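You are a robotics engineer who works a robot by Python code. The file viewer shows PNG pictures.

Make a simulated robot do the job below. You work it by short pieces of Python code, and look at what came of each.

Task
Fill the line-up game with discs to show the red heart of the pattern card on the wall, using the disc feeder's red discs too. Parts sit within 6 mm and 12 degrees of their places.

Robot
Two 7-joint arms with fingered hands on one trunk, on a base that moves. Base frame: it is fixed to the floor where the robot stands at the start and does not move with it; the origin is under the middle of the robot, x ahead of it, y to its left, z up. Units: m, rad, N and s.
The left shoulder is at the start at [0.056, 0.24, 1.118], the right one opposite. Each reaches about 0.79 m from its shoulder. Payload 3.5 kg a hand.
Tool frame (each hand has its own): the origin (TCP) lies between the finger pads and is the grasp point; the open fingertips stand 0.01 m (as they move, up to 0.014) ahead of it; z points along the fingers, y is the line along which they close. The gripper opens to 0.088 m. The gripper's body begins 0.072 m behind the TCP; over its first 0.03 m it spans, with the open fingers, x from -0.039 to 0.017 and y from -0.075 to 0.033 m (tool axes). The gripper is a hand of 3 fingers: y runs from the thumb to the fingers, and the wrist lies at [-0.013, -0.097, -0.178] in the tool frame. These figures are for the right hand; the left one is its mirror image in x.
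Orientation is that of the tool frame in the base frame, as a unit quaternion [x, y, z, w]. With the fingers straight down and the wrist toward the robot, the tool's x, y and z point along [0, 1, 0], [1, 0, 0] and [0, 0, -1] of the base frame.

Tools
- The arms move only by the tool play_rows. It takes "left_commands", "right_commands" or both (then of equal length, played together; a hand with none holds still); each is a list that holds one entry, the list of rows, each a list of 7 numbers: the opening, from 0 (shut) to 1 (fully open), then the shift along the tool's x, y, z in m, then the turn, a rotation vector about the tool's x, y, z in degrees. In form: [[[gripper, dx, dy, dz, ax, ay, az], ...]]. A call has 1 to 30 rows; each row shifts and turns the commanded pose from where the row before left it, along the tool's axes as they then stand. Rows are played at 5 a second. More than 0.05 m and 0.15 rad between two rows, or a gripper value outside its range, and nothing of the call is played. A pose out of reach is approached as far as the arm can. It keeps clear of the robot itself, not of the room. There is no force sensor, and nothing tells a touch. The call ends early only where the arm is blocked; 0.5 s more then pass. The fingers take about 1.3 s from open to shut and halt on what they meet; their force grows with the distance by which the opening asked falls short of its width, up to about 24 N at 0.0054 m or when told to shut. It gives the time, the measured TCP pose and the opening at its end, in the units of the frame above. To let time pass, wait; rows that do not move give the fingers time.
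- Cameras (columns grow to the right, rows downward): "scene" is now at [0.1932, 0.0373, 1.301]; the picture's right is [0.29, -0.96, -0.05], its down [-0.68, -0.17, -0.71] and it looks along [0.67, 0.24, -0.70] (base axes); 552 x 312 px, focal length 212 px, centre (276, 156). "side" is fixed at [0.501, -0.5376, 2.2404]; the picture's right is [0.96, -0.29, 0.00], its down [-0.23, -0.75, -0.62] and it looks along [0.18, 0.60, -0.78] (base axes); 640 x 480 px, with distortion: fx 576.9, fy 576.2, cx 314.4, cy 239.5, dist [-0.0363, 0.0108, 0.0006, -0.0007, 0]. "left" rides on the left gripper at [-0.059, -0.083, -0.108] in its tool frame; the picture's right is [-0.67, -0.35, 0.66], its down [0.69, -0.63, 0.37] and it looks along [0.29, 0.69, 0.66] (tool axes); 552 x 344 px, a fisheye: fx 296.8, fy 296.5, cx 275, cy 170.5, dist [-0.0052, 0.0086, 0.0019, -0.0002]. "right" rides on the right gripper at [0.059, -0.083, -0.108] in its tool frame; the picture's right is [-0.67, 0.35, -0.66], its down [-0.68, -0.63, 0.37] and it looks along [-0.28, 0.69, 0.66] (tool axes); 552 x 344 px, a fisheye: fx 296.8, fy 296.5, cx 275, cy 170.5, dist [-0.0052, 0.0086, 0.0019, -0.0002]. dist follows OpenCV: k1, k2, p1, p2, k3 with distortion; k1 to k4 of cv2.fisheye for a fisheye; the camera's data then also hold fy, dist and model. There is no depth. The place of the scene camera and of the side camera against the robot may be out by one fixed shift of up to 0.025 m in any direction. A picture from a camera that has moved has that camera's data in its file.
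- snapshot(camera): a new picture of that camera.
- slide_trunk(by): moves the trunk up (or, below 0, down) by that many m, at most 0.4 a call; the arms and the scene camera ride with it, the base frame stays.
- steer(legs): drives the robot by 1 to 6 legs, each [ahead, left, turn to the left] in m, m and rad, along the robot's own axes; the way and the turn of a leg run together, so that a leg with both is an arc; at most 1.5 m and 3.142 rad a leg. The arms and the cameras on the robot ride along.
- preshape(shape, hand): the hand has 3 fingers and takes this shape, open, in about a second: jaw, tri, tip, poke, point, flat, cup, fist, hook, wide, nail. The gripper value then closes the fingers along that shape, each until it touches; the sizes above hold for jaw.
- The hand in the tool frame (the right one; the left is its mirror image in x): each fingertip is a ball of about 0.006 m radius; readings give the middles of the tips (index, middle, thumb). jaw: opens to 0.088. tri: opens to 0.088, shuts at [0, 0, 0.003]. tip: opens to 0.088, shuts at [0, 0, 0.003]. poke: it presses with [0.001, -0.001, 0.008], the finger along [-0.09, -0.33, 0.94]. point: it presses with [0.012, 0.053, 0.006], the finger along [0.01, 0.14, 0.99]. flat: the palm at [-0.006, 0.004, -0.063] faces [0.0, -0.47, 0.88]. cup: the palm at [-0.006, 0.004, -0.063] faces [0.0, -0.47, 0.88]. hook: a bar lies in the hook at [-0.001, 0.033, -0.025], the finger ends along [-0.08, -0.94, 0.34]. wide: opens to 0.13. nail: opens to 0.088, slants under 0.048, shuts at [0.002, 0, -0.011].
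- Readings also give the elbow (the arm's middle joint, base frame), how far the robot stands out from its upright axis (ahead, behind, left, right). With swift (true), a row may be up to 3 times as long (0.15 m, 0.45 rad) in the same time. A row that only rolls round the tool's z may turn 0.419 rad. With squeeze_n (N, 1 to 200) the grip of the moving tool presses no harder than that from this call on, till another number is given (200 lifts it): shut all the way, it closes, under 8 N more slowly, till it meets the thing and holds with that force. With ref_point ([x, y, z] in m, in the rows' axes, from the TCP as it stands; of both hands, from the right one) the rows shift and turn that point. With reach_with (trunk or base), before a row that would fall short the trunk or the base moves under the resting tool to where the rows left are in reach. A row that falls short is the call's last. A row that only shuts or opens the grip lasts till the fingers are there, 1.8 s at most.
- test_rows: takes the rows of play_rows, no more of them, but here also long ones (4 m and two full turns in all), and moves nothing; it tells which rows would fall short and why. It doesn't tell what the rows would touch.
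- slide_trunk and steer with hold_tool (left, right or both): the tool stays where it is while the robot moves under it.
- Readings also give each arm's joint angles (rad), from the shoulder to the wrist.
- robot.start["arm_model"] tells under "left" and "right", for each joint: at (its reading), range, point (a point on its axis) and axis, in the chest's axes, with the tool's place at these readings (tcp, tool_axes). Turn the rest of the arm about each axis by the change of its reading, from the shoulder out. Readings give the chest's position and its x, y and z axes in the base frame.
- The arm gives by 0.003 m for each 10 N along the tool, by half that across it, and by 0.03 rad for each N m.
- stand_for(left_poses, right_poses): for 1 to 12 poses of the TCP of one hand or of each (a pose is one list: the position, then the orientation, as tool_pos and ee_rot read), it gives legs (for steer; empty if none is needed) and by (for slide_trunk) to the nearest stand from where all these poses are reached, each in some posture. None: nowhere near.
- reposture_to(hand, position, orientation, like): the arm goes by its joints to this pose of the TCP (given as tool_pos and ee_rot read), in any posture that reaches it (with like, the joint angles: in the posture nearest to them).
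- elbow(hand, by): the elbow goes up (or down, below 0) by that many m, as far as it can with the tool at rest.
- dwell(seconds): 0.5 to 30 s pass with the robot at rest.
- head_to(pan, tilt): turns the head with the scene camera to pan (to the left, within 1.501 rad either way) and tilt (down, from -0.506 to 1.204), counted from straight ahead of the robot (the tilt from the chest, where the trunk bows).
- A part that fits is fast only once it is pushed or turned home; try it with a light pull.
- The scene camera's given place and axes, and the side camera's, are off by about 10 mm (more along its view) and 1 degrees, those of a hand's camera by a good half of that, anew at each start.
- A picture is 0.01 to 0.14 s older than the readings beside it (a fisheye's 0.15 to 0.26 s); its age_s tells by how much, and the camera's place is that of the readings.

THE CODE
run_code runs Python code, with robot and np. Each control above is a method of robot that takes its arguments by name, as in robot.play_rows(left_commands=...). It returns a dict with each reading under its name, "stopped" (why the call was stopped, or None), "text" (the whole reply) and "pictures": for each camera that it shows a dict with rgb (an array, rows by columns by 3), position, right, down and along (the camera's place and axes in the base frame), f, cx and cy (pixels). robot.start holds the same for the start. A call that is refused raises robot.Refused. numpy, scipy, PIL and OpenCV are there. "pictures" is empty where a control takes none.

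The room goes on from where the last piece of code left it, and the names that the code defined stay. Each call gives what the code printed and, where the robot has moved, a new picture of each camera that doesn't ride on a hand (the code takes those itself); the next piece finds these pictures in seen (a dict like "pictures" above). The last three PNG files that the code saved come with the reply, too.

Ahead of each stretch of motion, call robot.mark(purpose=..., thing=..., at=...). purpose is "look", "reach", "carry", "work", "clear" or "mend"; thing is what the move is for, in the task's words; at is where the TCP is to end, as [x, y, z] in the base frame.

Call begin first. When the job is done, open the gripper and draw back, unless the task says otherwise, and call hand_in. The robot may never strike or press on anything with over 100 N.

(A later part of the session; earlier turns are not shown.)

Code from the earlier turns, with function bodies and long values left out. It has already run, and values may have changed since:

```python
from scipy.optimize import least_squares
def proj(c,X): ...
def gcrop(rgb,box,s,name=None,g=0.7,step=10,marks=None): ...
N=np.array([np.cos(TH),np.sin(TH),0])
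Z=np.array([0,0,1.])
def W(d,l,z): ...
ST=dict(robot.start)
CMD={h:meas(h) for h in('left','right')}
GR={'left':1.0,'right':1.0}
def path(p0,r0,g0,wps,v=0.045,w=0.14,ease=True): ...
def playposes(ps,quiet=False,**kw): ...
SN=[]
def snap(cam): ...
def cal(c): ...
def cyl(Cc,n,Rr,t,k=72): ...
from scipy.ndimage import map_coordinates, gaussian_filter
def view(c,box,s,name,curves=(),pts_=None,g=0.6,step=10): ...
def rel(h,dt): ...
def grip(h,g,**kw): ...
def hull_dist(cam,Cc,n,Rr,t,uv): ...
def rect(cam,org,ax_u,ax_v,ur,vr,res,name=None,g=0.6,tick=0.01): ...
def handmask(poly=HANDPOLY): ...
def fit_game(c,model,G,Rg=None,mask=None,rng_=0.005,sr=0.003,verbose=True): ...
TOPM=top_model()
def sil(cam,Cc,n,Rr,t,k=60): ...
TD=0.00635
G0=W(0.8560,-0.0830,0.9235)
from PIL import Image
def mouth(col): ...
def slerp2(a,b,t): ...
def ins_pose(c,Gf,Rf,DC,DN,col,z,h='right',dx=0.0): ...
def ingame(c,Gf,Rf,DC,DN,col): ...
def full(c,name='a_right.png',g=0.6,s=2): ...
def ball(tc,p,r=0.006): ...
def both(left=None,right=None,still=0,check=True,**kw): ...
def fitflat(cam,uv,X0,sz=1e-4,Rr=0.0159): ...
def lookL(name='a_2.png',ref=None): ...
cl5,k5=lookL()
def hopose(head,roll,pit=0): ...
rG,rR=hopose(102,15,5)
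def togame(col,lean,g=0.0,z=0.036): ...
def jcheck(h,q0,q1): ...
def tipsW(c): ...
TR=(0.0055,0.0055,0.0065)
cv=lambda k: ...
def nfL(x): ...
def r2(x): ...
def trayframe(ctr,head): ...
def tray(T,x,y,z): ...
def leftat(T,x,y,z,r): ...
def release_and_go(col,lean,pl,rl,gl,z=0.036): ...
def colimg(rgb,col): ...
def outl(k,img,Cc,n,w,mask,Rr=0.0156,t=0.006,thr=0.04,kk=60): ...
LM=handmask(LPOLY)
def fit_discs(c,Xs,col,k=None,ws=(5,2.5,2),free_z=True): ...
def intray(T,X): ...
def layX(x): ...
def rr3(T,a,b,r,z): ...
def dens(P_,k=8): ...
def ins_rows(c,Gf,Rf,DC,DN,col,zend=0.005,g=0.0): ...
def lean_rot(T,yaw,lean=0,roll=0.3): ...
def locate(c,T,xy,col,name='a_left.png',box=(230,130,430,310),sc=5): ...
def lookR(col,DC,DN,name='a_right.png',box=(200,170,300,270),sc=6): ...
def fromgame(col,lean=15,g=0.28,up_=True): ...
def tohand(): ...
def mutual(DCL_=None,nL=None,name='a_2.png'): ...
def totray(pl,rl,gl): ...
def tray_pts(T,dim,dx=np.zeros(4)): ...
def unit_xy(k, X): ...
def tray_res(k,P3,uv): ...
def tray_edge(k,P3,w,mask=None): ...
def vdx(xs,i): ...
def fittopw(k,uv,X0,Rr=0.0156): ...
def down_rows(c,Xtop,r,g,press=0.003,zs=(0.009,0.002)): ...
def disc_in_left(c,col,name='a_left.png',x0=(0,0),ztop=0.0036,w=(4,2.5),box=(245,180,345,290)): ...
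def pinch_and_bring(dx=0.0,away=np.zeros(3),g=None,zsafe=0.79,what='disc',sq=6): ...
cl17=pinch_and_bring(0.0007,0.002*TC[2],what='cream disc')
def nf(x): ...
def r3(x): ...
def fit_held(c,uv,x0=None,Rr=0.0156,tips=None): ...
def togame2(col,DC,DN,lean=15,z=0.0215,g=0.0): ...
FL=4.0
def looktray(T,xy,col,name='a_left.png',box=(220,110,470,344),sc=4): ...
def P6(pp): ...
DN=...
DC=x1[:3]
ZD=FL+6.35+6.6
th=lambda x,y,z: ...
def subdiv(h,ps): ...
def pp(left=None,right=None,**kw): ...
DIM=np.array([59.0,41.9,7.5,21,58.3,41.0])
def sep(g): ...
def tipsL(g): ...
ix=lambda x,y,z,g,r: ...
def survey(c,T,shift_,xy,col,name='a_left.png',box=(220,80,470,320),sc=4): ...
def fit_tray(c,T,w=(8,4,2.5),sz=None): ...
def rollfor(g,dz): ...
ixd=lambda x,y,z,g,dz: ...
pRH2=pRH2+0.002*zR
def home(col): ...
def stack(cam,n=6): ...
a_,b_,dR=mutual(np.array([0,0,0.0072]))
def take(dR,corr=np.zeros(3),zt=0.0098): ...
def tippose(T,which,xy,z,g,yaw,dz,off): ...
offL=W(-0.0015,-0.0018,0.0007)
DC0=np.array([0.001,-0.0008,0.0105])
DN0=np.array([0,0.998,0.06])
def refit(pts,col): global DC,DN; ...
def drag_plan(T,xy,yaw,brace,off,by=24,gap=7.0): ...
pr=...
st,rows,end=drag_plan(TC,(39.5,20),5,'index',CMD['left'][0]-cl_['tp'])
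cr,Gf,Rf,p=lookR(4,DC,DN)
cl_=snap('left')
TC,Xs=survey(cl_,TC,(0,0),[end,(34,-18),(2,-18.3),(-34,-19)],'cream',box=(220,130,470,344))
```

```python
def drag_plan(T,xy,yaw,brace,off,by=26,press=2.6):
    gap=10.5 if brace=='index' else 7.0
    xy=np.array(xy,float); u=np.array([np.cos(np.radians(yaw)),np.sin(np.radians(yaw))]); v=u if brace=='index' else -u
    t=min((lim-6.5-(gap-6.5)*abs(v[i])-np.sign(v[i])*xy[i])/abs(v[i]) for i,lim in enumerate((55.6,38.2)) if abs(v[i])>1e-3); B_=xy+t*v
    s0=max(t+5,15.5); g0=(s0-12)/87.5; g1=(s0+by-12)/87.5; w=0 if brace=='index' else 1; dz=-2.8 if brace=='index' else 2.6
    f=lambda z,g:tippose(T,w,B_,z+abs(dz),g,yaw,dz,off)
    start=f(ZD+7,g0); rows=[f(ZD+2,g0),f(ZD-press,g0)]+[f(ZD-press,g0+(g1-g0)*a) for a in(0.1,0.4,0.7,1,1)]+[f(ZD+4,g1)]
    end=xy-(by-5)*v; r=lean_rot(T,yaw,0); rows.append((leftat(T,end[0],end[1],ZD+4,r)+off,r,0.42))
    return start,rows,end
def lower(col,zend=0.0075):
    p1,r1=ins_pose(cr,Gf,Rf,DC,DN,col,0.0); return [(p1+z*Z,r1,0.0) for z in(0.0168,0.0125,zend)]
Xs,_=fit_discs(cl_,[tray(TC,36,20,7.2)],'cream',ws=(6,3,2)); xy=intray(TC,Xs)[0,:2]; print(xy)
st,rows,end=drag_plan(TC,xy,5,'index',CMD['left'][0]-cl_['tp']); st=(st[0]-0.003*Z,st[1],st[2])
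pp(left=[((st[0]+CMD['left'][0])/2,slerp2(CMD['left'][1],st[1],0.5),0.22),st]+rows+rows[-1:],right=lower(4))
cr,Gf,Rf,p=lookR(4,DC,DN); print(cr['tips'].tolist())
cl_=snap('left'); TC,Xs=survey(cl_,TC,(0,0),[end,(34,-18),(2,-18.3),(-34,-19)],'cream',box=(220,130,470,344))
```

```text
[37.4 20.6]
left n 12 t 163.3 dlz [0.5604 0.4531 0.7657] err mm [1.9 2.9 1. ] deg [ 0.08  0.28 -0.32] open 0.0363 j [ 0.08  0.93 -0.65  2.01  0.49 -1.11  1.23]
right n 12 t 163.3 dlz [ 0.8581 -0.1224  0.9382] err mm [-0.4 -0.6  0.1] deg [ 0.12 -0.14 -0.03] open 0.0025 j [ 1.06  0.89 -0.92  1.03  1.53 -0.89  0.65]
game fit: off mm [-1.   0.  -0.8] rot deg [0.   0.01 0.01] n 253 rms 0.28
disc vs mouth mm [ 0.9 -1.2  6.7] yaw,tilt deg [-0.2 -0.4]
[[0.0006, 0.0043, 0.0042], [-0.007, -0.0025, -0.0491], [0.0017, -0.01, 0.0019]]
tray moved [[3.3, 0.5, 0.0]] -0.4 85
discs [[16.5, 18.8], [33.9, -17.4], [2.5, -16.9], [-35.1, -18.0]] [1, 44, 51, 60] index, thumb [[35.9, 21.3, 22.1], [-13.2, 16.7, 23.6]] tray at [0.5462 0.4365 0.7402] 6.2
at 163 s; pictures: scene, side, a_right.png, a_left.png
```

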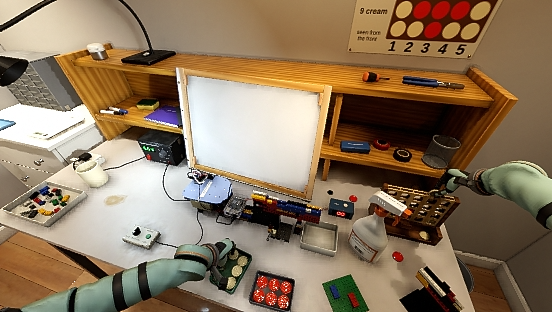

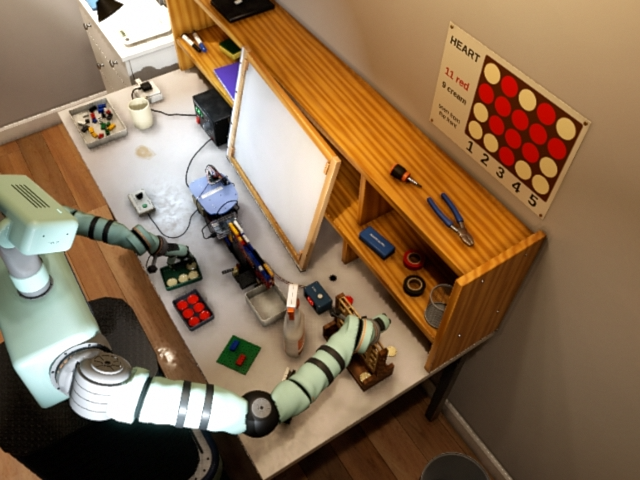

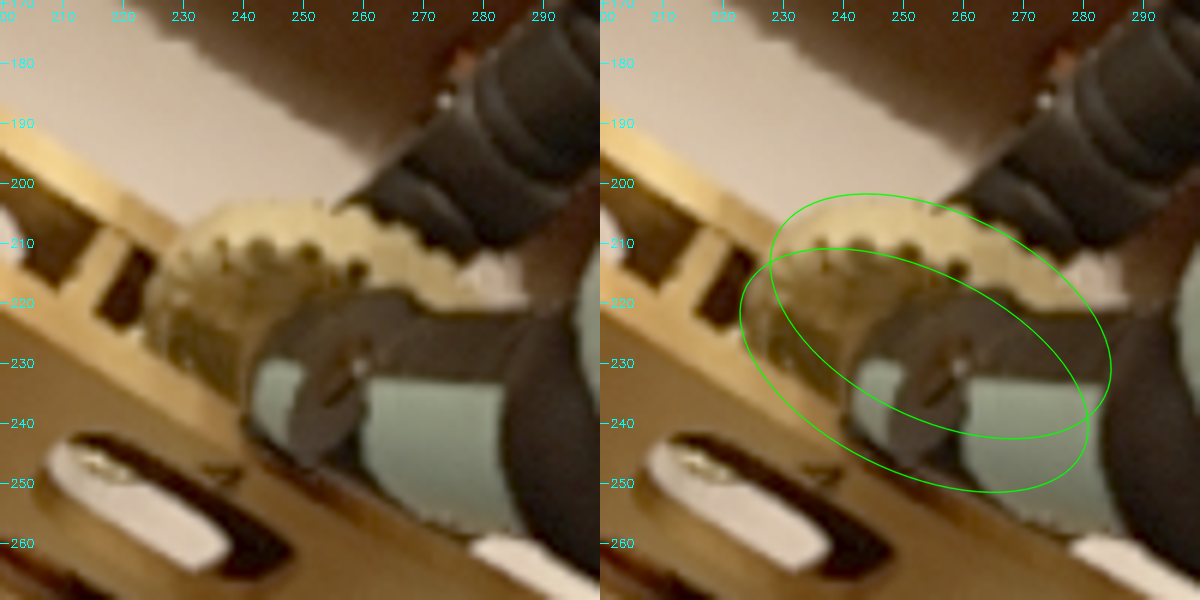

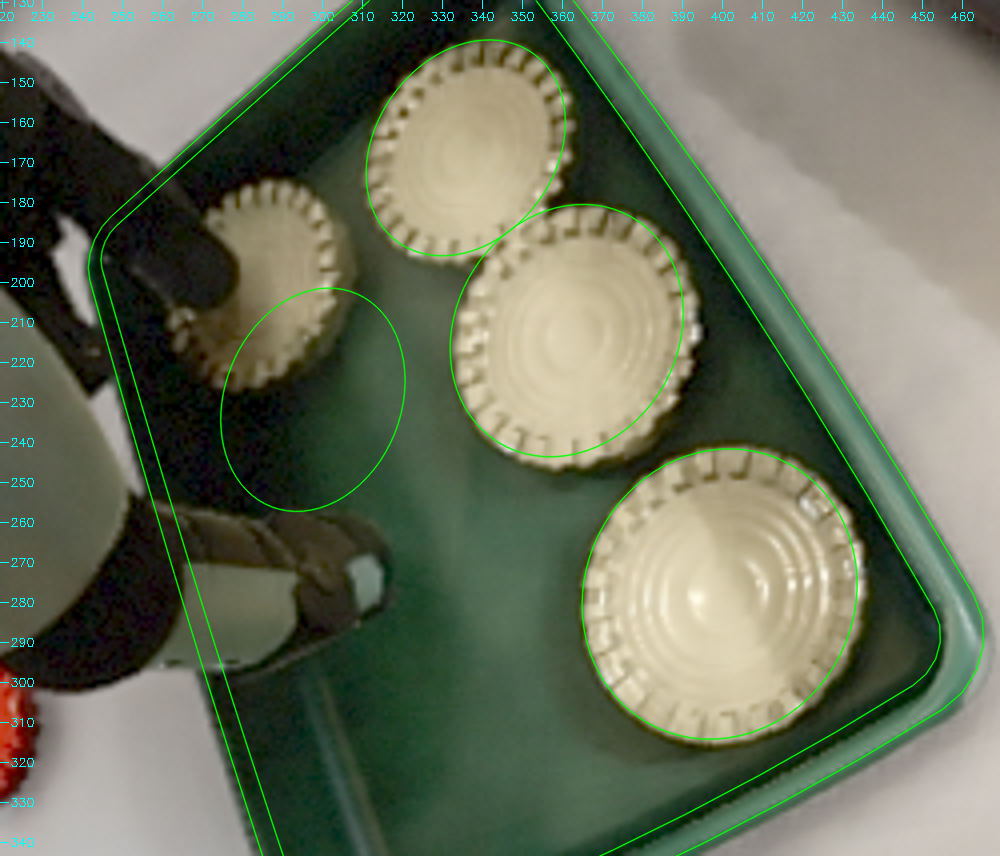

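```python
def release(col,name='a_right.png'):
    robot.mark(purpose='clear',thing='disc in column %d'%col,at=[float(a) for a in CMD['right'][0]])
    grip('right',0.2,quiet=True,squeeze_n=10); c=snap('right'); Gf_,Rf_,cc_=fit_game(c,TOPM,G0,mask=handmask())
    a=gcrop(c['rgb'],(0,60,330,344),2.1,None,step=0); b=rect(cc_,Gf_+Rf_.apply([-0.004,0,0]),-Rf_.apply([0,1,0]),-Z,(-0.1,0.1),(-0.009,0.14),0.00025,g=0.6,tick=0)
    h=min(len(a),len(b)); Image.fromarray(np.hstack([a[:h],b[:h]])).save(name); return c
c=release(4)
```

```text
game fit: off mm [-0.9 -0.1 -0.9] rot deg [ 0.    0.   -0.01] n 247 rms 0.27
at 165 s; pictures: scene, side, a_right.png
```

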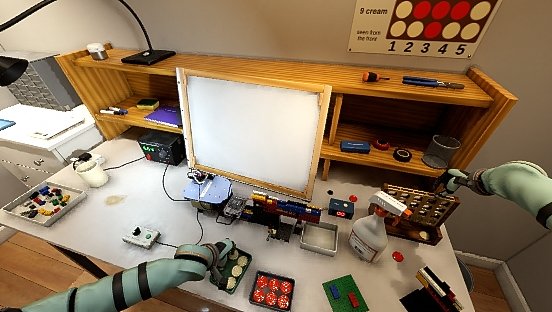

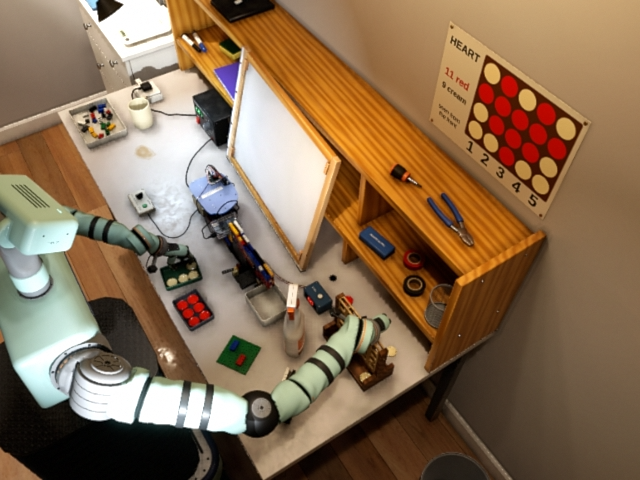

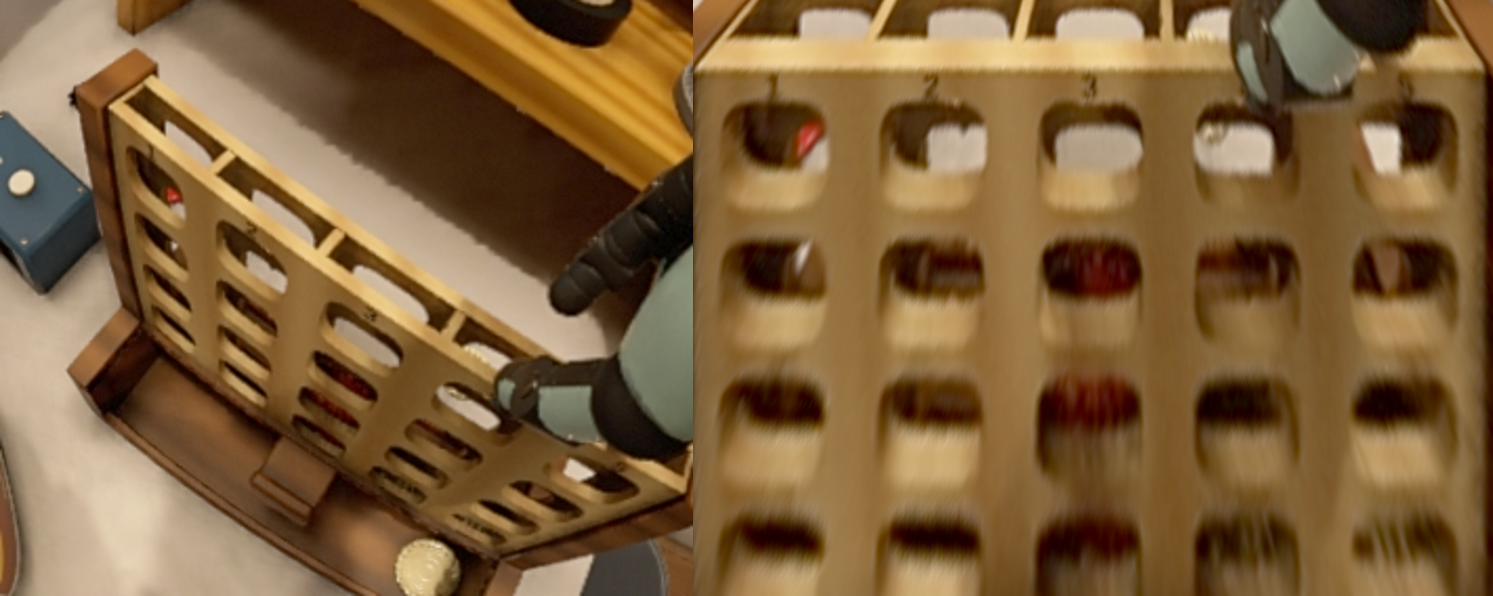

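```python
def home(col):
    p0,r0=CMD['right']; w=fromgame(col,up_=False)[:-1]+[(pRH2,rR,0.28,0.035)]
    return path(p0,r0,GR['right'],[(p0+0.03*Z-0.003*N,r0,0.24,0.02)]+w)
def pin_plan(T,xy,yaw,pin,off,by=21,press=3.3,on=4):
    """the pinning finger stands on the floor, the other on the disc; closing draws the disc"""
    xy=np.array(xy,float); u=np.array([np.cos(np.radians(yaw)),np.sin(np.radians(yaw))]); v=-u if pin=='thumb' else u   # direction of the drag
    s0=on+by+15.9+7.0; P_=xy+v*(s0-on); w=1 if pin=='thumb' else 0
    def f(z,s_):
        g=(s_-12.3)/87.5; ex=0.4+1.4*(50-s_)/25   # the index stands lower as the fingers close
        return tippose(T,w,P_,z,g,yaw,(-6.35 if pin=='thumb' else 6.35)-ex,off)
    ZF=FL+6.7
    start=f(ZF+9,s0); rows=[f(ZF+2,s0),f(ZF-press,s0)]+[f(ZF-press,s0-by*a) for a in(0.1,0.4,0.7,1,1)]+[f(ZF+4,s0-by)]
    end=xy+v*by; r=lean_rot(T,yaw,0); fin=(leftat(T,end[0],end[1],ZD+3.5,r)+off,r,0.42); a=rows[-1]
    rows+=[(0.55*a[0]+0.45*fin[0]+0.002*Z,slerp2(a[1],r,0.3),0.32),fin]
    return start,rows,end
Xs,_=fit_discs(cl_,[tray(TC,37,20,7.2)],'cream',ws=(6,3,2)); xy=intray(TC,Xs)[0,:2]; print(xy)
st,rows,end=pin_plan(TC,xy,5,'thumb',CMD['left'][0]-cl_['tp'])
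robot.mark(purpose='work',thing='cream disc in the corner of its tray',at=[float(a) for a in rows[-1][0]])
pp(left=[st]+rows,right=home(4))
cl_=snap('left'); TC,Xs=survey(cl_,TC,(0,0),[end,(34,-18),(2,-18.3),(-34,-19)],'cream',box=(220,130,470,344))
```

```text
[39.6 21.3]
left n 17 t 169.0 dlz [0.5674 0.4521 0.7624] err mm [ 1.6  2.  -0.6] deg [ 0.02  0.03 -0.36] open 0.0352 j [ 0.11  0.93 -0.67  1.99  0.5  -1.09  1.21]
right n 17 t 169.0 dlz [0.5864 0.1815 0.8593] err mm [ 1.3 -0.4 -0.8] deg [ 0.06 -0.03  0.07] open 0.023 j [ 0.63  0.76 -1.08  1.85  1.27 -0.68  2.64]
tray moved [[-4.2, -3.1, 0.0]] -0.3 78
discs [[18.7, 19.5], [34.2, -17.3], [2.0, -17.5], [-34.7, -18.2]] [4, 42, 51, 60] index, thumb [[46.9, 24.9, 17.8], [-2.5, 19.6, 19.0]] tray at [0.5415 0.4341 0.7402] 5.9
at 169 s; pictures: scene, side, a_left.png
```

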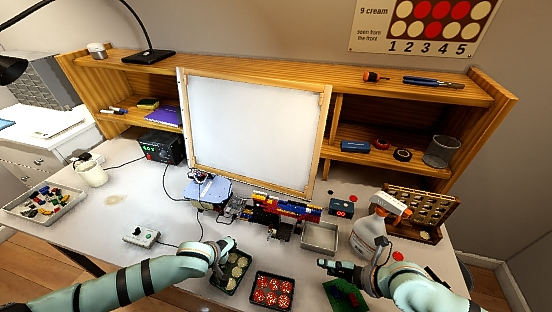

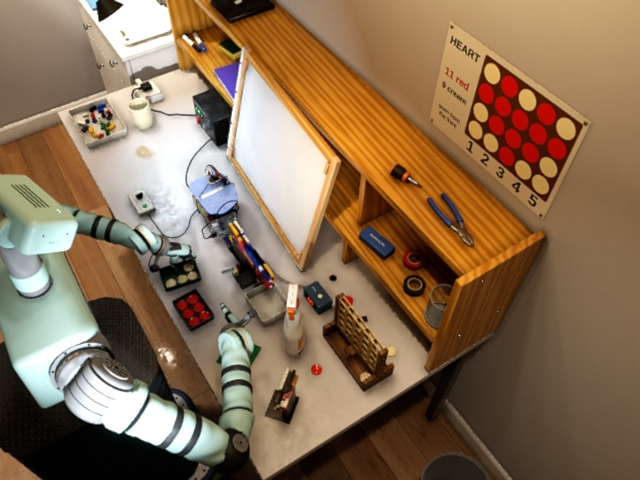

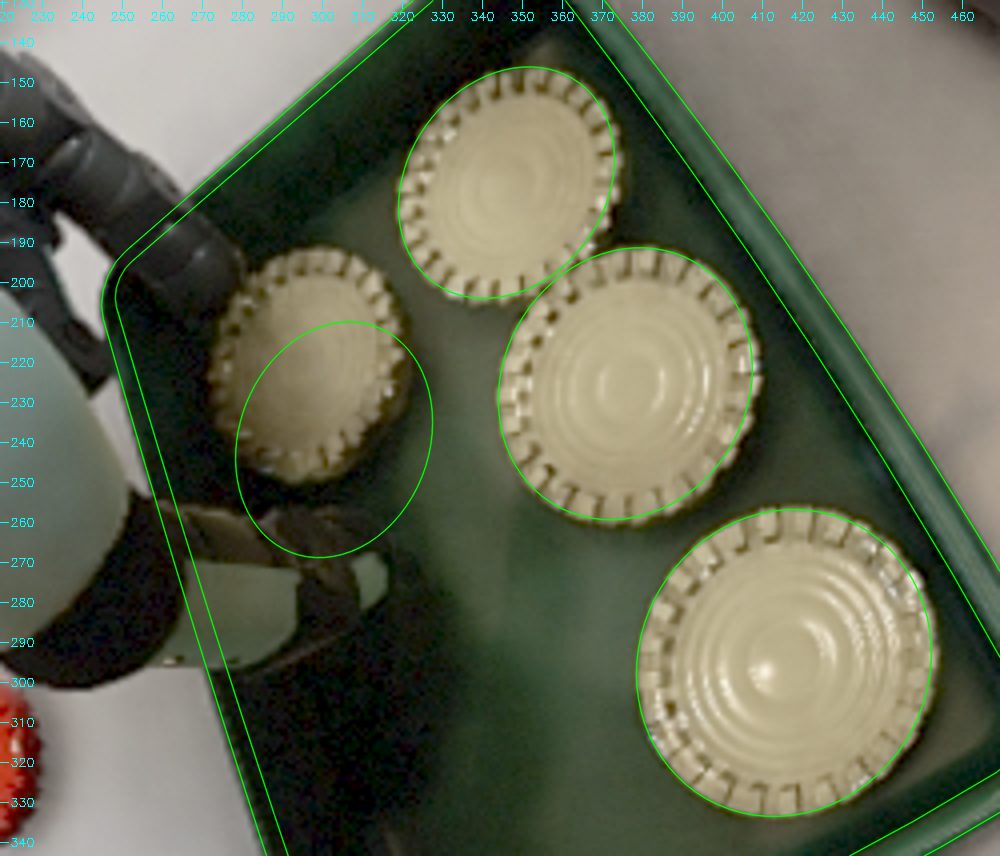

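```python
Xs,_=fit_discs(cl_,[tray(TC,31,20,7.2)],'cream',ws=(6,3,2)); xy=intray(TC,Xs)[0,:2]; print(xy)
st,rows,end=pin_plan(TC,xy,5,'thumb',CMD['left'][0]-cl_['tp'],by=17)
pp(left=[(st[0]-0.004*Z,st[1],st[2])]+rows[:2]+rows[1:2]); c1=snap('left')
pp(left=rows[2:7]); c2=snap('left')
for c in(c1,c2): print(intray(TC,tipsW(c)[[0,2]]).tolist(),(c['tips'][[0,2]]*1000).round(1).tolist())
Image.fromarray(np.hstack([view(cal(c),(235,170,345,300),5,None,curves=[ball(cal(c),tipsW(c)[t],TR[t]) for t in(0,2)]+[cyl(tray(TC,*q,7.2),Z,0.0157,TD)[0]],g=0.45) for c,q in((c1,xy),(c2,end))])).save('a_left.png')
```

```text
[32.  19.7]
left n 5 t 170.2 dlz [0.5574 0.4493 0.7585] err mm [1.  1.7 3.4] deg [-0.06  0.02  0.1 ] open 0.0312 j [-0.04  0.87 -0.62  1.99  0.15 -0.89  1.25]
left n 5 t 171.6 dlz [0.5496 0.451  0.7542] err mm [ 2.4  2.7 -1.2] deg [ 0.17  0.4  -0.35] open 0.0131 j [-0.18  0.79 -0.55  1.98 -0.16 -0.74  1.29]
[[34.7, 19.6, 18.4], [-7.3, 15.4, 12.8]] [[0.2, 21.2, 3.6], [-0.4, -21.3, 1.8]]
[[17.0, 18.4, 15.1], [-3.1, 15.9, 10.8]] [[-0.7, 11.5, 2.5], [-1.3, -9.1, 0.4]]
at 172 s; pictures: scene, side, a_left.png
```

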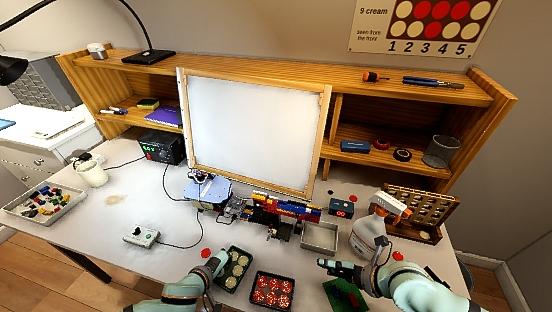

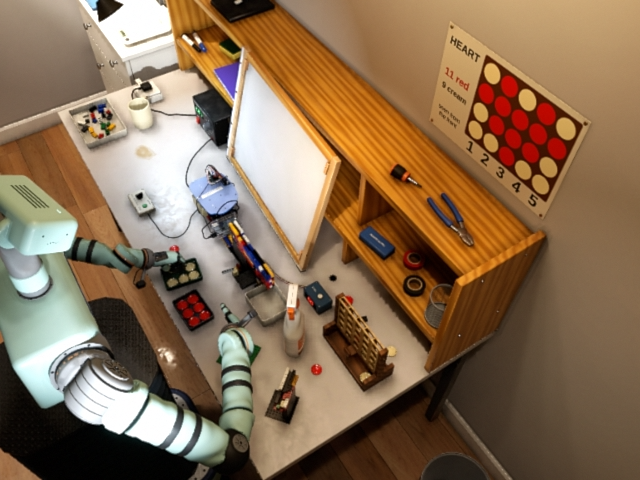

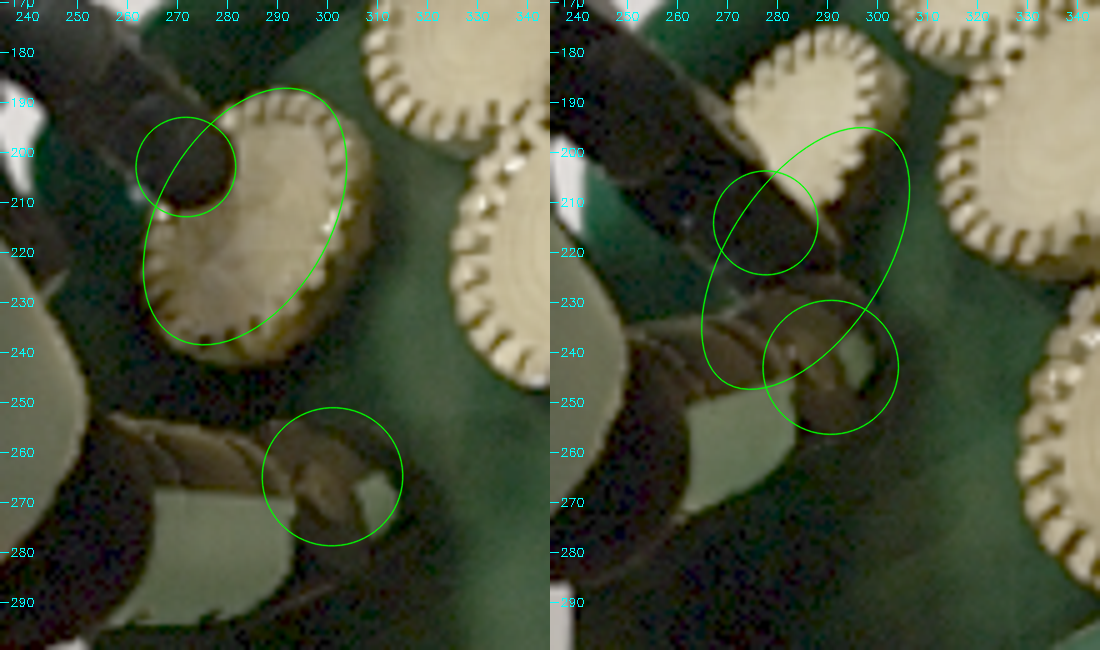

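```python
TC,Xs=survey(c2,TC,(0,0),[(33,20),(34,-18),(2,-18.3),(-34,-19)],'cream',box=(220,100,470,344))
```

```text
tray moved [[1.9, 1.3, 0.0]] -0.3 51
discs [[39.0, 24.2], [37.2, -17.1], [5.3, -17.5], [-31.7, -18.6]] [21, 46, 38, 42] index, thumb [[15.0, 17.1, 15.1], [-5.1, 14.5, 10.8]] tray at [0.5436 0.4351 0.7402] 5.6
at 172 s; pictures: a_left.png
```

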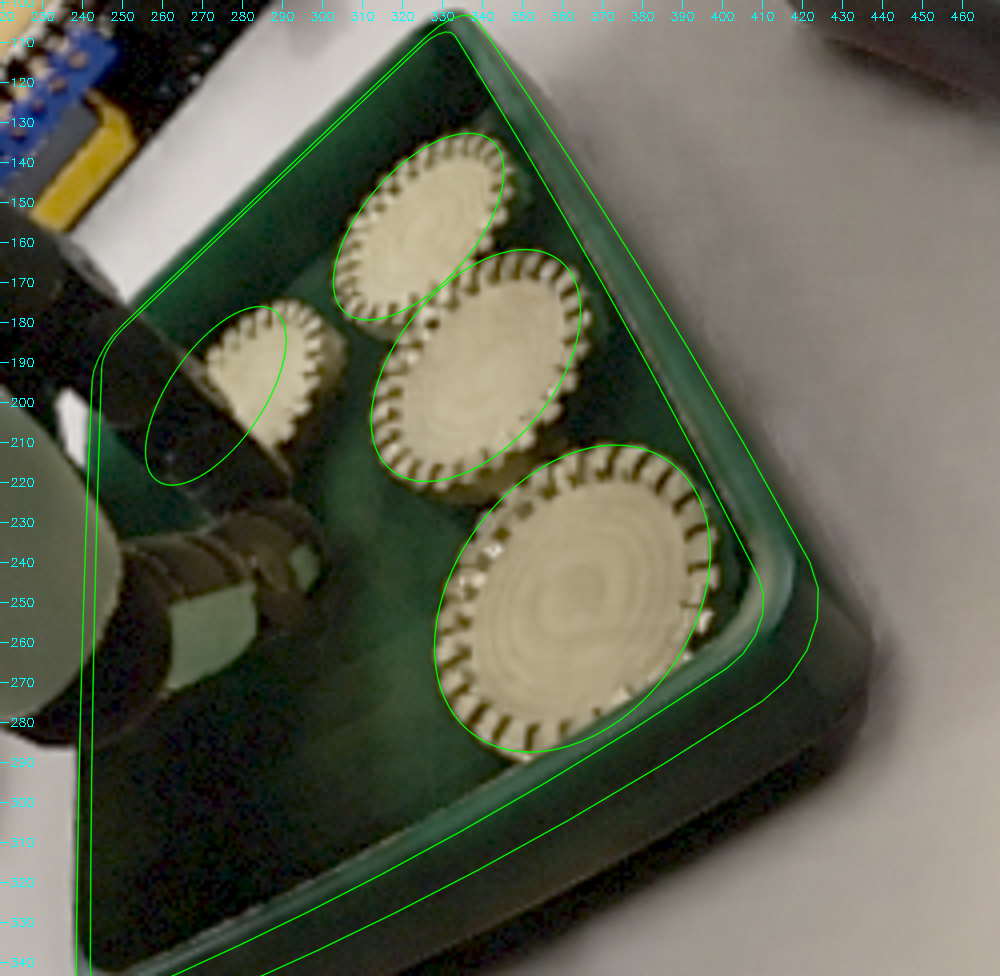

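```python
def two(T,ixy,txy,zt,dz,off):
    """index at ixy, thumb at txy and height zt; index dz lower"""
    d=np.array(ixy,float)-np.array(txy,float); s_=np.hypot(np.linalg.norm(d),dz); g=(s_-12.3)/87.5
    return tippose(T,1,txy,zt,g,np.degrees(np.arctan2(d[1],d[0])),dz-0.4-1.0*(50-s_)/25,off)
off=W(-0.0018,-0.0022,0.0005); p0,r0=CMD['left']
st=two(TC,(46,1),(31,17.5),ZD+8,0,off)
pl=path(p0,r0,GR['left'],[(p0+0.011*Z,r0,GR['left'],0.012),(st[0]+0.002*Z,st[1],st[2])])+[st,st]
pp(left=pl)
cl_=snap('left'); TC,Xs=survey(cl_,TC,(0,0),[(32,18),(34,-18),(2,-18.3),(-34,-19)],'cream',box=(220,130,500,344))
```

```text
left n 10 t 174.8 dlz [0.583  0.4374 0.7693] err mm [ 1.7  2.1 -0.4] deg [-0.08  0.14  0.04] open 0.0095 j [ 1.01  1.22 -1.81  1.74  0.4   0.06  0.71]
tray moved [[-1.9, -0.6, 0.0]] 0.2 104
discs [[34.0, 18.4], [34.7, -18.3], [0.7, -18.8], [-37.6, -18.4]] [27, 33, 38, 50] index, thumb [[48.1, 1.2, 27.2], [32.4, 17.8, 25.1]] tray at [0.5416 0.4348 0.7402] 5.8
at 175 s; pictures: scene, side, a_left.png
```

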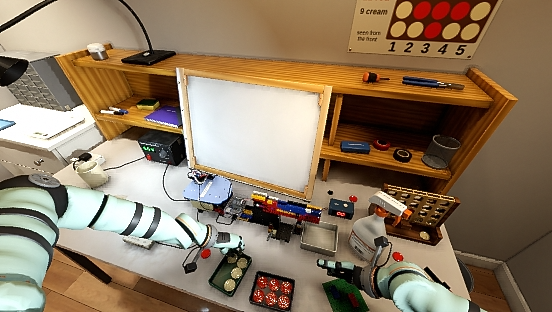

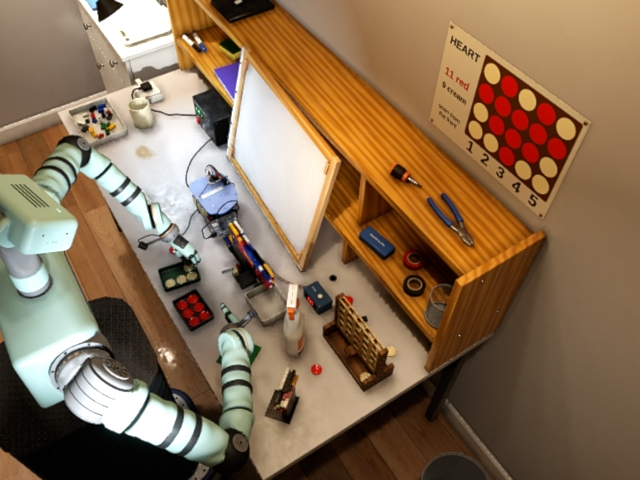

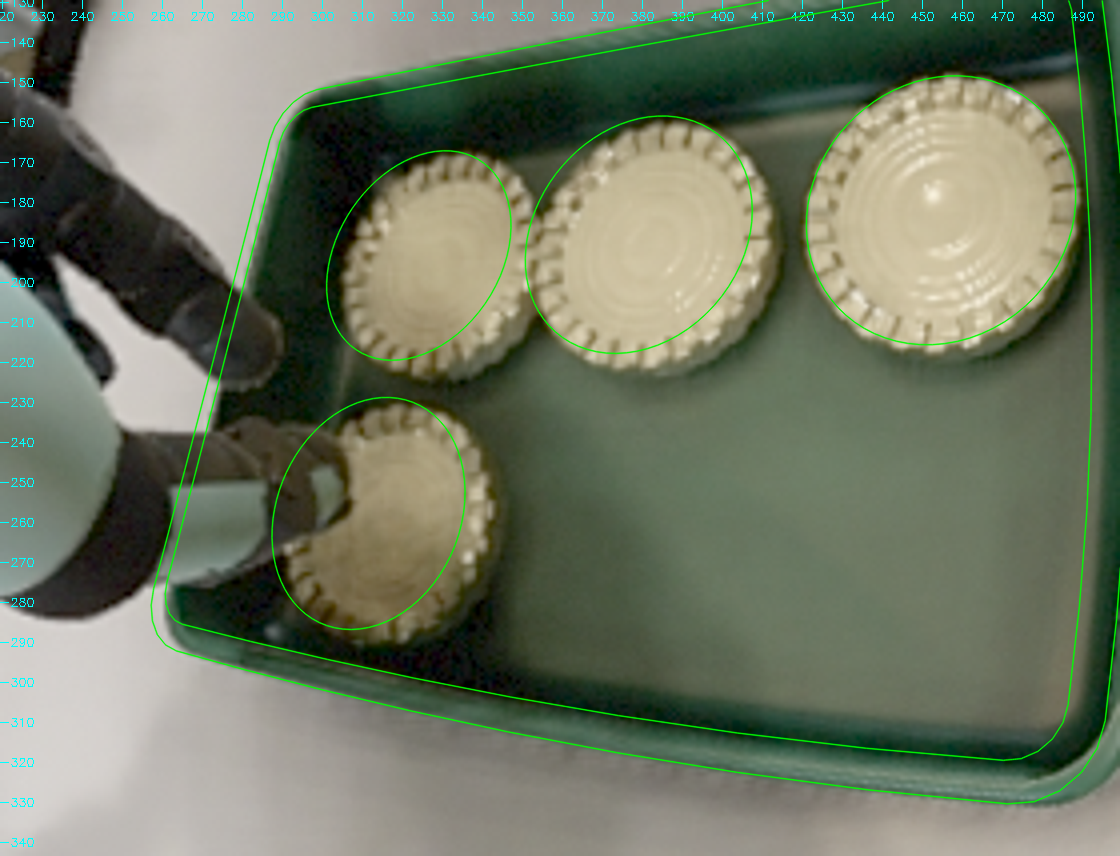

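```python
def fit_discs(c,Xs,col,k=None,ws=(5,2.5,2),search=0.007):
    k=k or cal(c); img=colimg(c['rgb'],col); Xs=np.array(Xs,float).copy(); f=lambda P:map_coordinates(img,[P[...,1],P[...,0]],order=1,mode='nearest')
    g=np.arange(-search,search+1e-9,0.0007); GG=np.stack(np.meshgrid(g,g,indexing='ij'),-1).reshape(-1,2)
    for i in range(len(Xs)):
        uv,nn=sil(k,Xs[i],Z,0.0156,0.006,60); J=np.stack([(proj(k,Xs[i]+0.001*e)[0]-proj(k,Xs[i])[0])/0.001 for e in np.eye(3)[:2]],1); P_=uv[None]+(GG@J.T)[:,None]
        u=np.clip(np.round(P_).astype(int),0,[551,343]); vis=LM[u[...,1],u[...,0]]==0
        sc=(np.tanh((f(P_-1.8*nn)-f(P_+1.8*nn))/0.12)*vis).sum(1)/np.maximum(vis.sum(1),25); Xs[i,:2]+=GG[sc.argmax()]
    for w in(2.5,2):
        pts_=[]
        for i in range(len(Xs)):
            uv=outl(k,img,Xs[i],Z,w,LM); pts_.append(uv)
            if len(uv)>10: Xs[i,:2]=least_squares(lambda x:hull_dist(k,np.r_[x,Xs[i,2]],Z,0.0156,0.006,uv)/0.5,Xs[i,:2],x_scale=0.001,loss='cauchy').x
    return Xs,pts_
k=cal(cl_); known=np.array([tray(TC,x,y,7.2) for x,y in((34.2,-17.4),(2.1,-17.4),(-34.8,-18.2))])
Xs,pts_=fit_discs(cl_,known,'cream'); print(intray(TC,Xs))
x=np.zeros(4)
for w_ in(6,3,2):
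    E=tray_edge(k,tray_pts(TC,DIM,x)[0],w_)
    def f(x):
        P3,T_=tray_pts(TC,DIM,x); kn=[tray(T_,a,b,7.2) for a,b in((34.2,-17.4),(2.1,-17.4),(-34.8,-18.2))]
        return np.r_[tray_res(k,P3,E)/0.8,np.concatenate([hull_dist(k,X,Z,0.0157,TD,p) for X,p in zip(kn,pts_)])/0.6]
    x=least_squares(f,x,x_scale=[.001,.001,.001,.01],loss='soft_l1').x
Tz=tray_pts(TC,DIM,x)[1]; print(intray(TC,Tz[0]),np.degrees(x[3]))
Xs,_=fit_discs(cl_,[tray(Tz,32,19,7.2)]+[tray(Tz,a,b,7.2) for a,b in((34.2,-17.4),(2.1,-17.4),(-34.8,-18.2))],'cream'); print(intray(Tz,Xs),intray(Tz,tipsW(cl_)[[0,2]]))
view(k,(220,110,520,344),3.6,'a_left.png',curves=[cyl(X,Z,0.0157,TD)[0] for X in Xs]+[dens(rr3(Tz,55.6,38.2,5,21)),dens(rr3(Tz,59,41.9,7.5,20))],g=0.5)
```

```text
[[ 31.3 -17.2   7.2]
 [ -1.  -17.5   7.2]
 [-37.6 -18.4   7.2]]
[[-3.1  0.   0.1]] 0.11953941222136995
[[ 36.8  18.5   7.2]
 [ 34.4 -17.3   7.2]
 [  2.  -17.5   7.2]
 [-34.6 -18.3   7.2]] [[51.2  1.  27.1]
 [35.5 17.7 25. ]]
at 175 s; pictures: a_left.png
```

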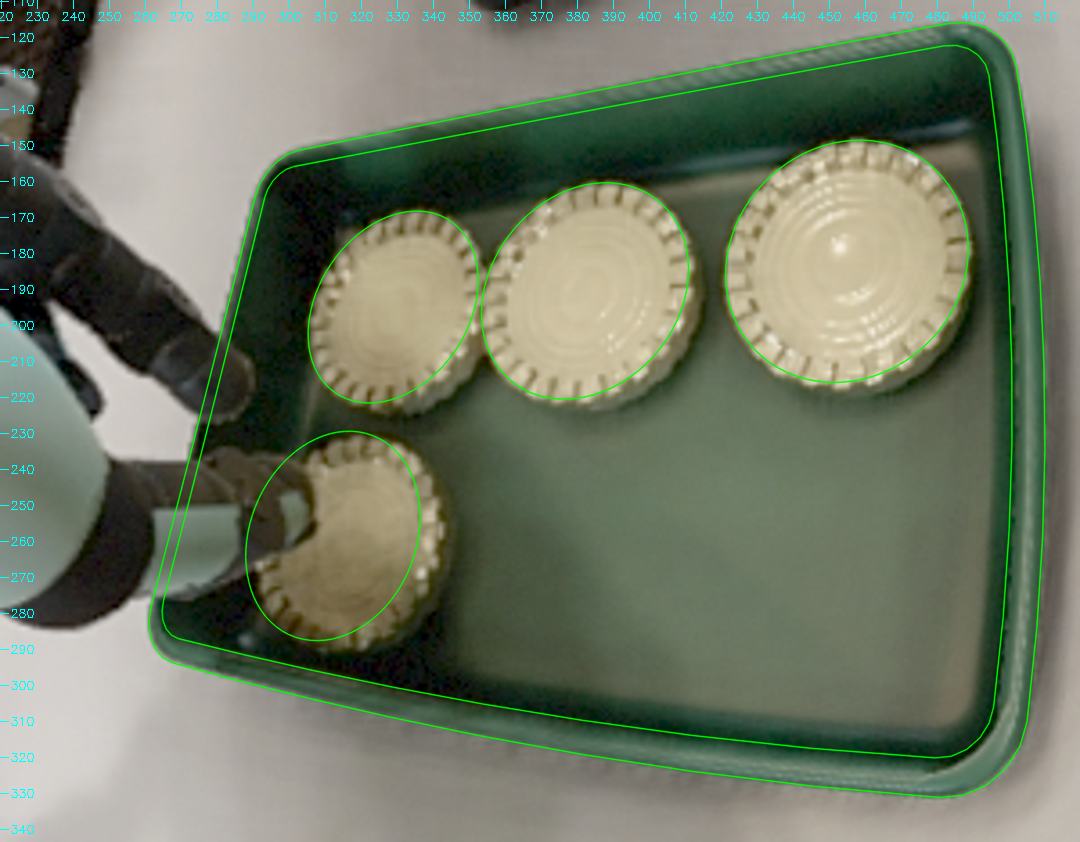

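```python
TC=Tz; off=CMD['left'][0]-cl_['tp']
def colimg(rgb,col):
    a=rgb.astype(np.float32)/255
    if col=='cream': return 1.25*gaussian_filter(gaussian_filter(a[...,0],0.5)**0.4,0.4)
    return gaussian_filter(np.clip(a[...,0]**0.5-a[...,1]**0.5,0,1),0.6)*1.5
def side_plan(T,ixy,t0,t1,off,press=2.3,yaw_end=0):
    t0=np.array(t0,float); t1=np.array(t1,float); f=lambda a,z:two(T,ixy,t0+(t1-t0)*a,z,0,off)
    rows=[f(0,ZD+2),f(0,ZD-press)]+[f(a,ZD-press) for a in(0.1,0.4,0.7,1,1)]+[f(1,ZD+5)]
    return f(0,ZD+8),rows
def over(T,xy,yaw,off,z=None,g=0.42): r=lean_rot(T,yaw,0); return (leftat(T,xy[0],xy[1],ZD+5 if z is None else z,r)+off,r,g)
st,rows=side_plan(TC,(46.6,1),(32.5,18),(10,18),off)
rows=[(st[0]-0.002*Z,st[1],st[2])]+rows+[over(TC,(14,19),-10,off)]
pp(left=rows+rows[-1:])
cl_=snap('left'); TC,Xs=survey(cl_,TC,(0,0),[(14,19),(34,-18),(2,-18.3),(-34,-19)],'cream',box=(220,130,500,344))
```

```text
left n 13 t 177.7 dlz [0.5556 0.4529 0.7635] err mm [ 1.8  2.9 -2.5] deg [ 0.19 -0.02 -0.3 ] open 0.0377 j [ 0.4   1.2  -1.11  1.99  0.42 -0.76  1.28]
tray moved [[2.3, 1.5, 0.0]] 0.2 79
discs [[12.5, 19.5], [32.3, -17.9], [0.3, -18.1], [-35.7, -18.8]] [28, 46, 50, 57] index, thumb [[36.3, 14.9, 19.2], [-13.3, 22.7, 20.5]] tray at [0.541  0.4365 0.7403] 6.1
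at 178 s; pictures: scene, side, a_left.png
```

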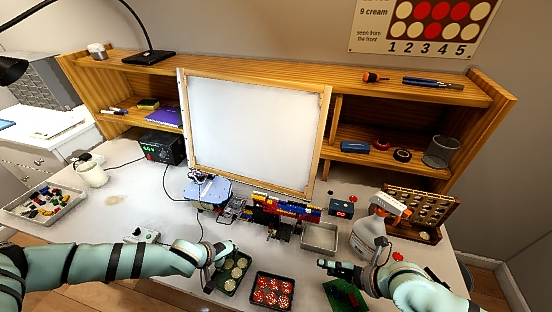

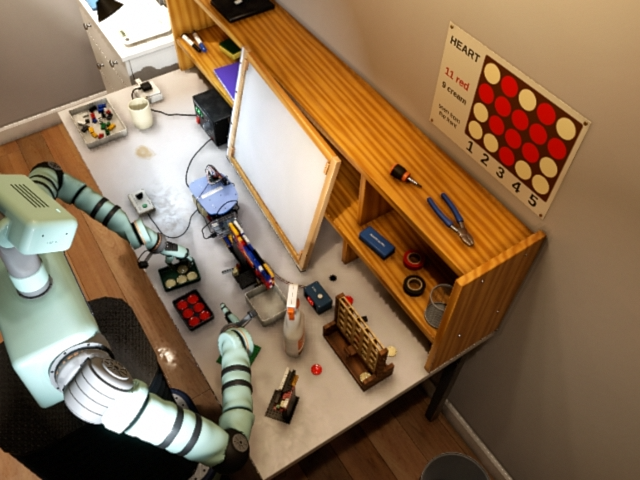

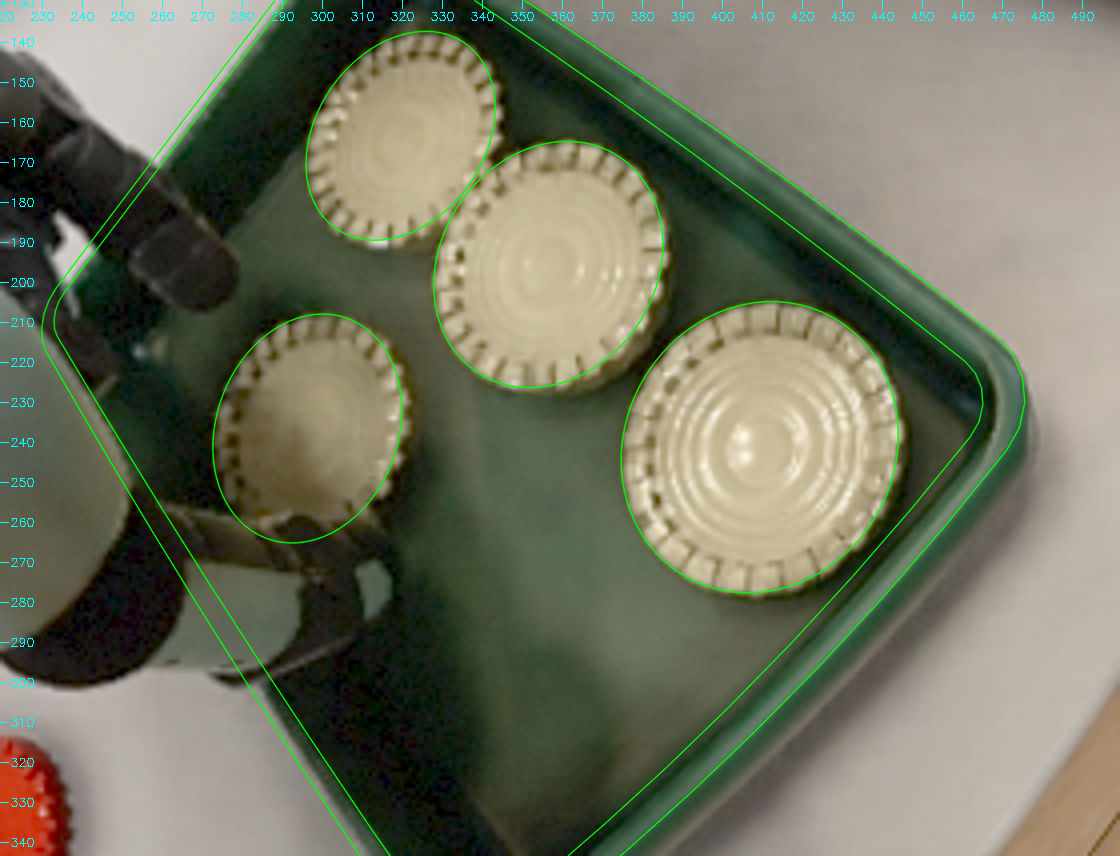

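```python
def pick(c,X,r,col,what,away=np.zeros(3),press=0.0033,zs=(0.004,),g=0.42,go_on=True,zsafe=0.79,offz=0.0008):
    pl=down_rows(c,X+Z*TD/2,r,g,press=press,zs=zs); dz=offz-(CMD['left'][0]-c['tp'])[2]; pl=[(p+0.6*dz*Z,a,b) for p,a,b in pl]
    robot.mark(purpose='reach',thing=what,at=[float(a) for a in pl[-1][0]])
    pp(left=pl); c1=snap('left'); x=disc_in_left(c1,col)
    if not go_on or abs(x[0])>0.003 or abs(x[1])>0.003: print('NOT PINCHED'); return None
    pinch_and_bring(x[0]*1.2 if abs(x[0])>0.0006 else 0.0,away,what=what,zsafe=zsafe); return mutual(np.array([0,0,0.0072]))
res=pick(cl_,Xs[0],lean_rot(TC,-10,0),'cream','cream disc')
```

```text
left n 3 t 178.8 dlz [0.5578 0.4528 0.7527] err mm [3.2 1.7 0.1] deg [ 0.11  0.07 -0.06] open 0.0378 j [ 0.4   1.17 -1.12  1.95  0.4  -0.73  1.26]
disc in left tool [ 0.2 -0. ] 31 tips [[0.7, 24.8, 3.7], [-0.2, -25.5, 2.9]]
left n 12 t 183.5 dlz [0.5858 0.1927 0.864 ] err mm [ 3.1  1.5 -2.8] deg [-0.28  0.19 -0.09] open 0.0001 j [ 0.48  0.38 -1.06  2.05  0.26 -1.78  1.79]
opening at the pinch 0.0273
disc in right tool [ 1.7  1.6 11.5] left open 0.0001 left tips [[-0.0008, 0.0031, 0.004], [-0.0001, -0.0071, 0.0023]]
at 184 s; pictures: scene, side, a_left.png, a_2.png
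```

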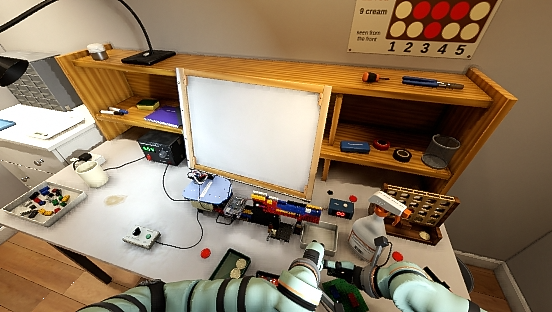

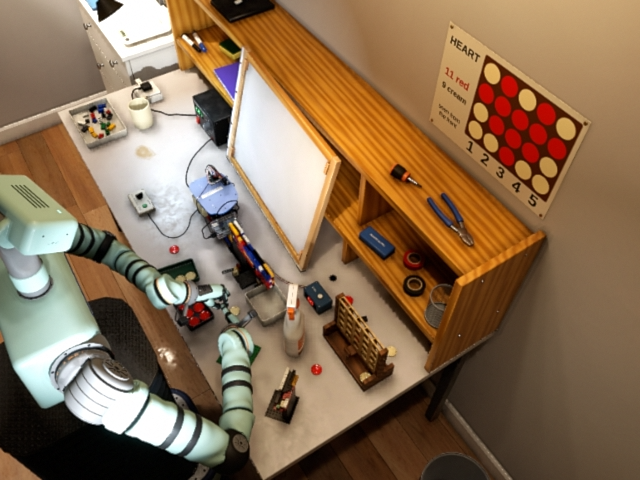

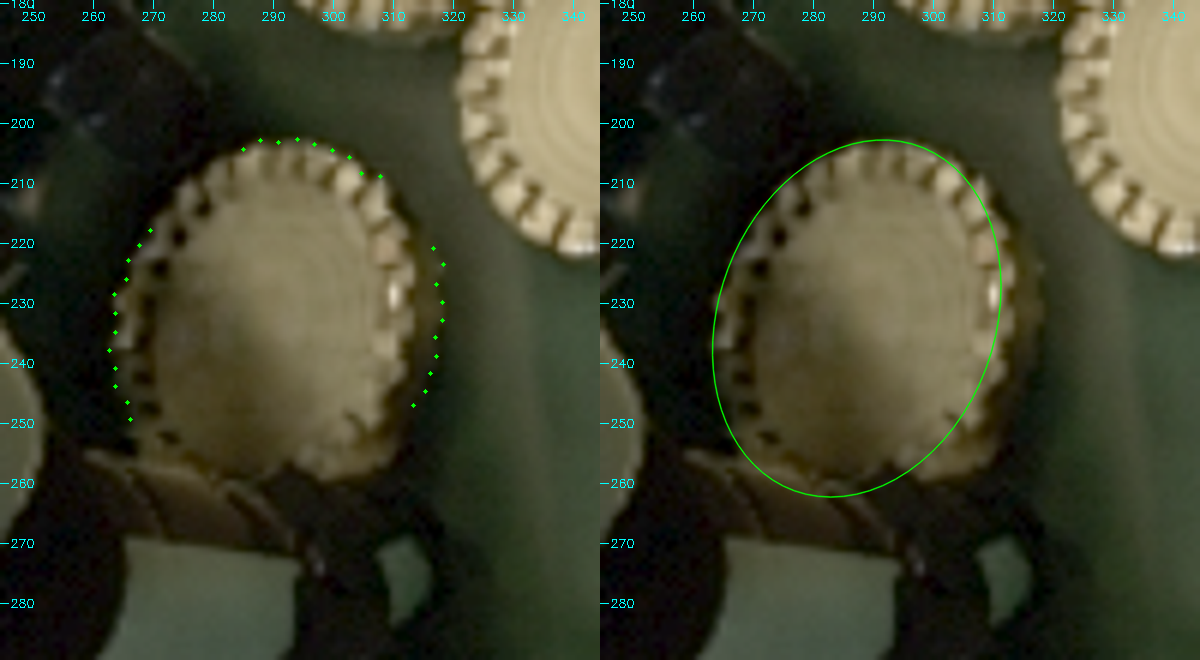

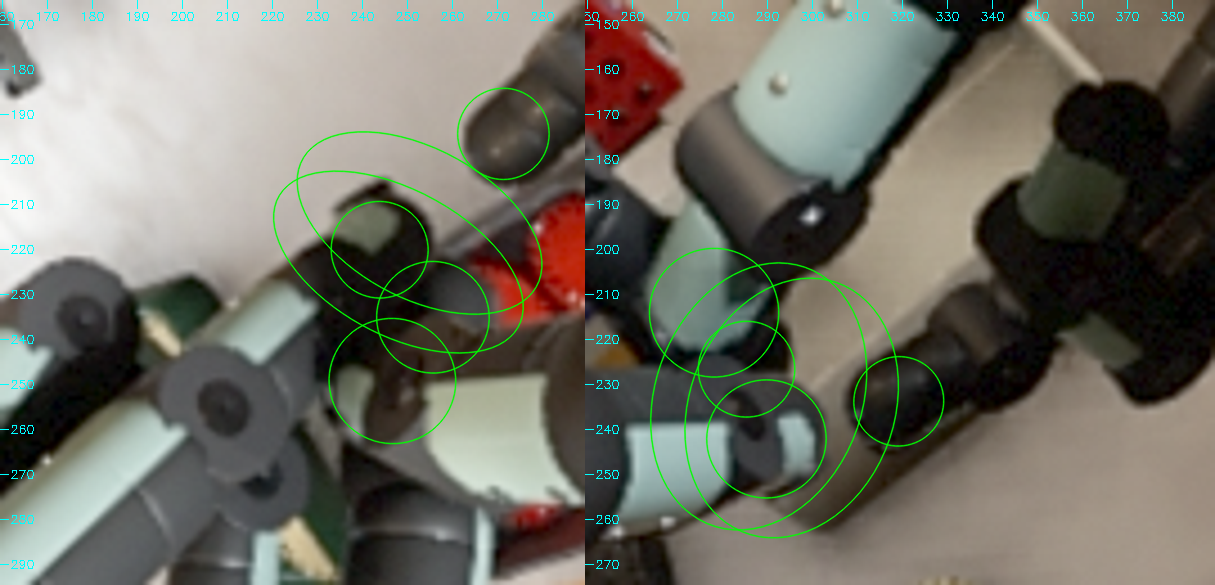

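```python
a_,b_,dR=res; full(b_,'a_left.png'); full(a_,'a_right.png')
c17=SN[a_['id']-1]; Image.fromarray(np.hstack([gcrop(c['rgb'],(245,180,335,290),4.5,None,g=0.5) for c in(cl17,[x for x in SN if x['cam']=='left' and 146<0+1][0] if False else cl5,c17)])).save('a_2.png')
```

```text
at 184 s; pictures: a_left.png, a_right.png, a_2.png
```

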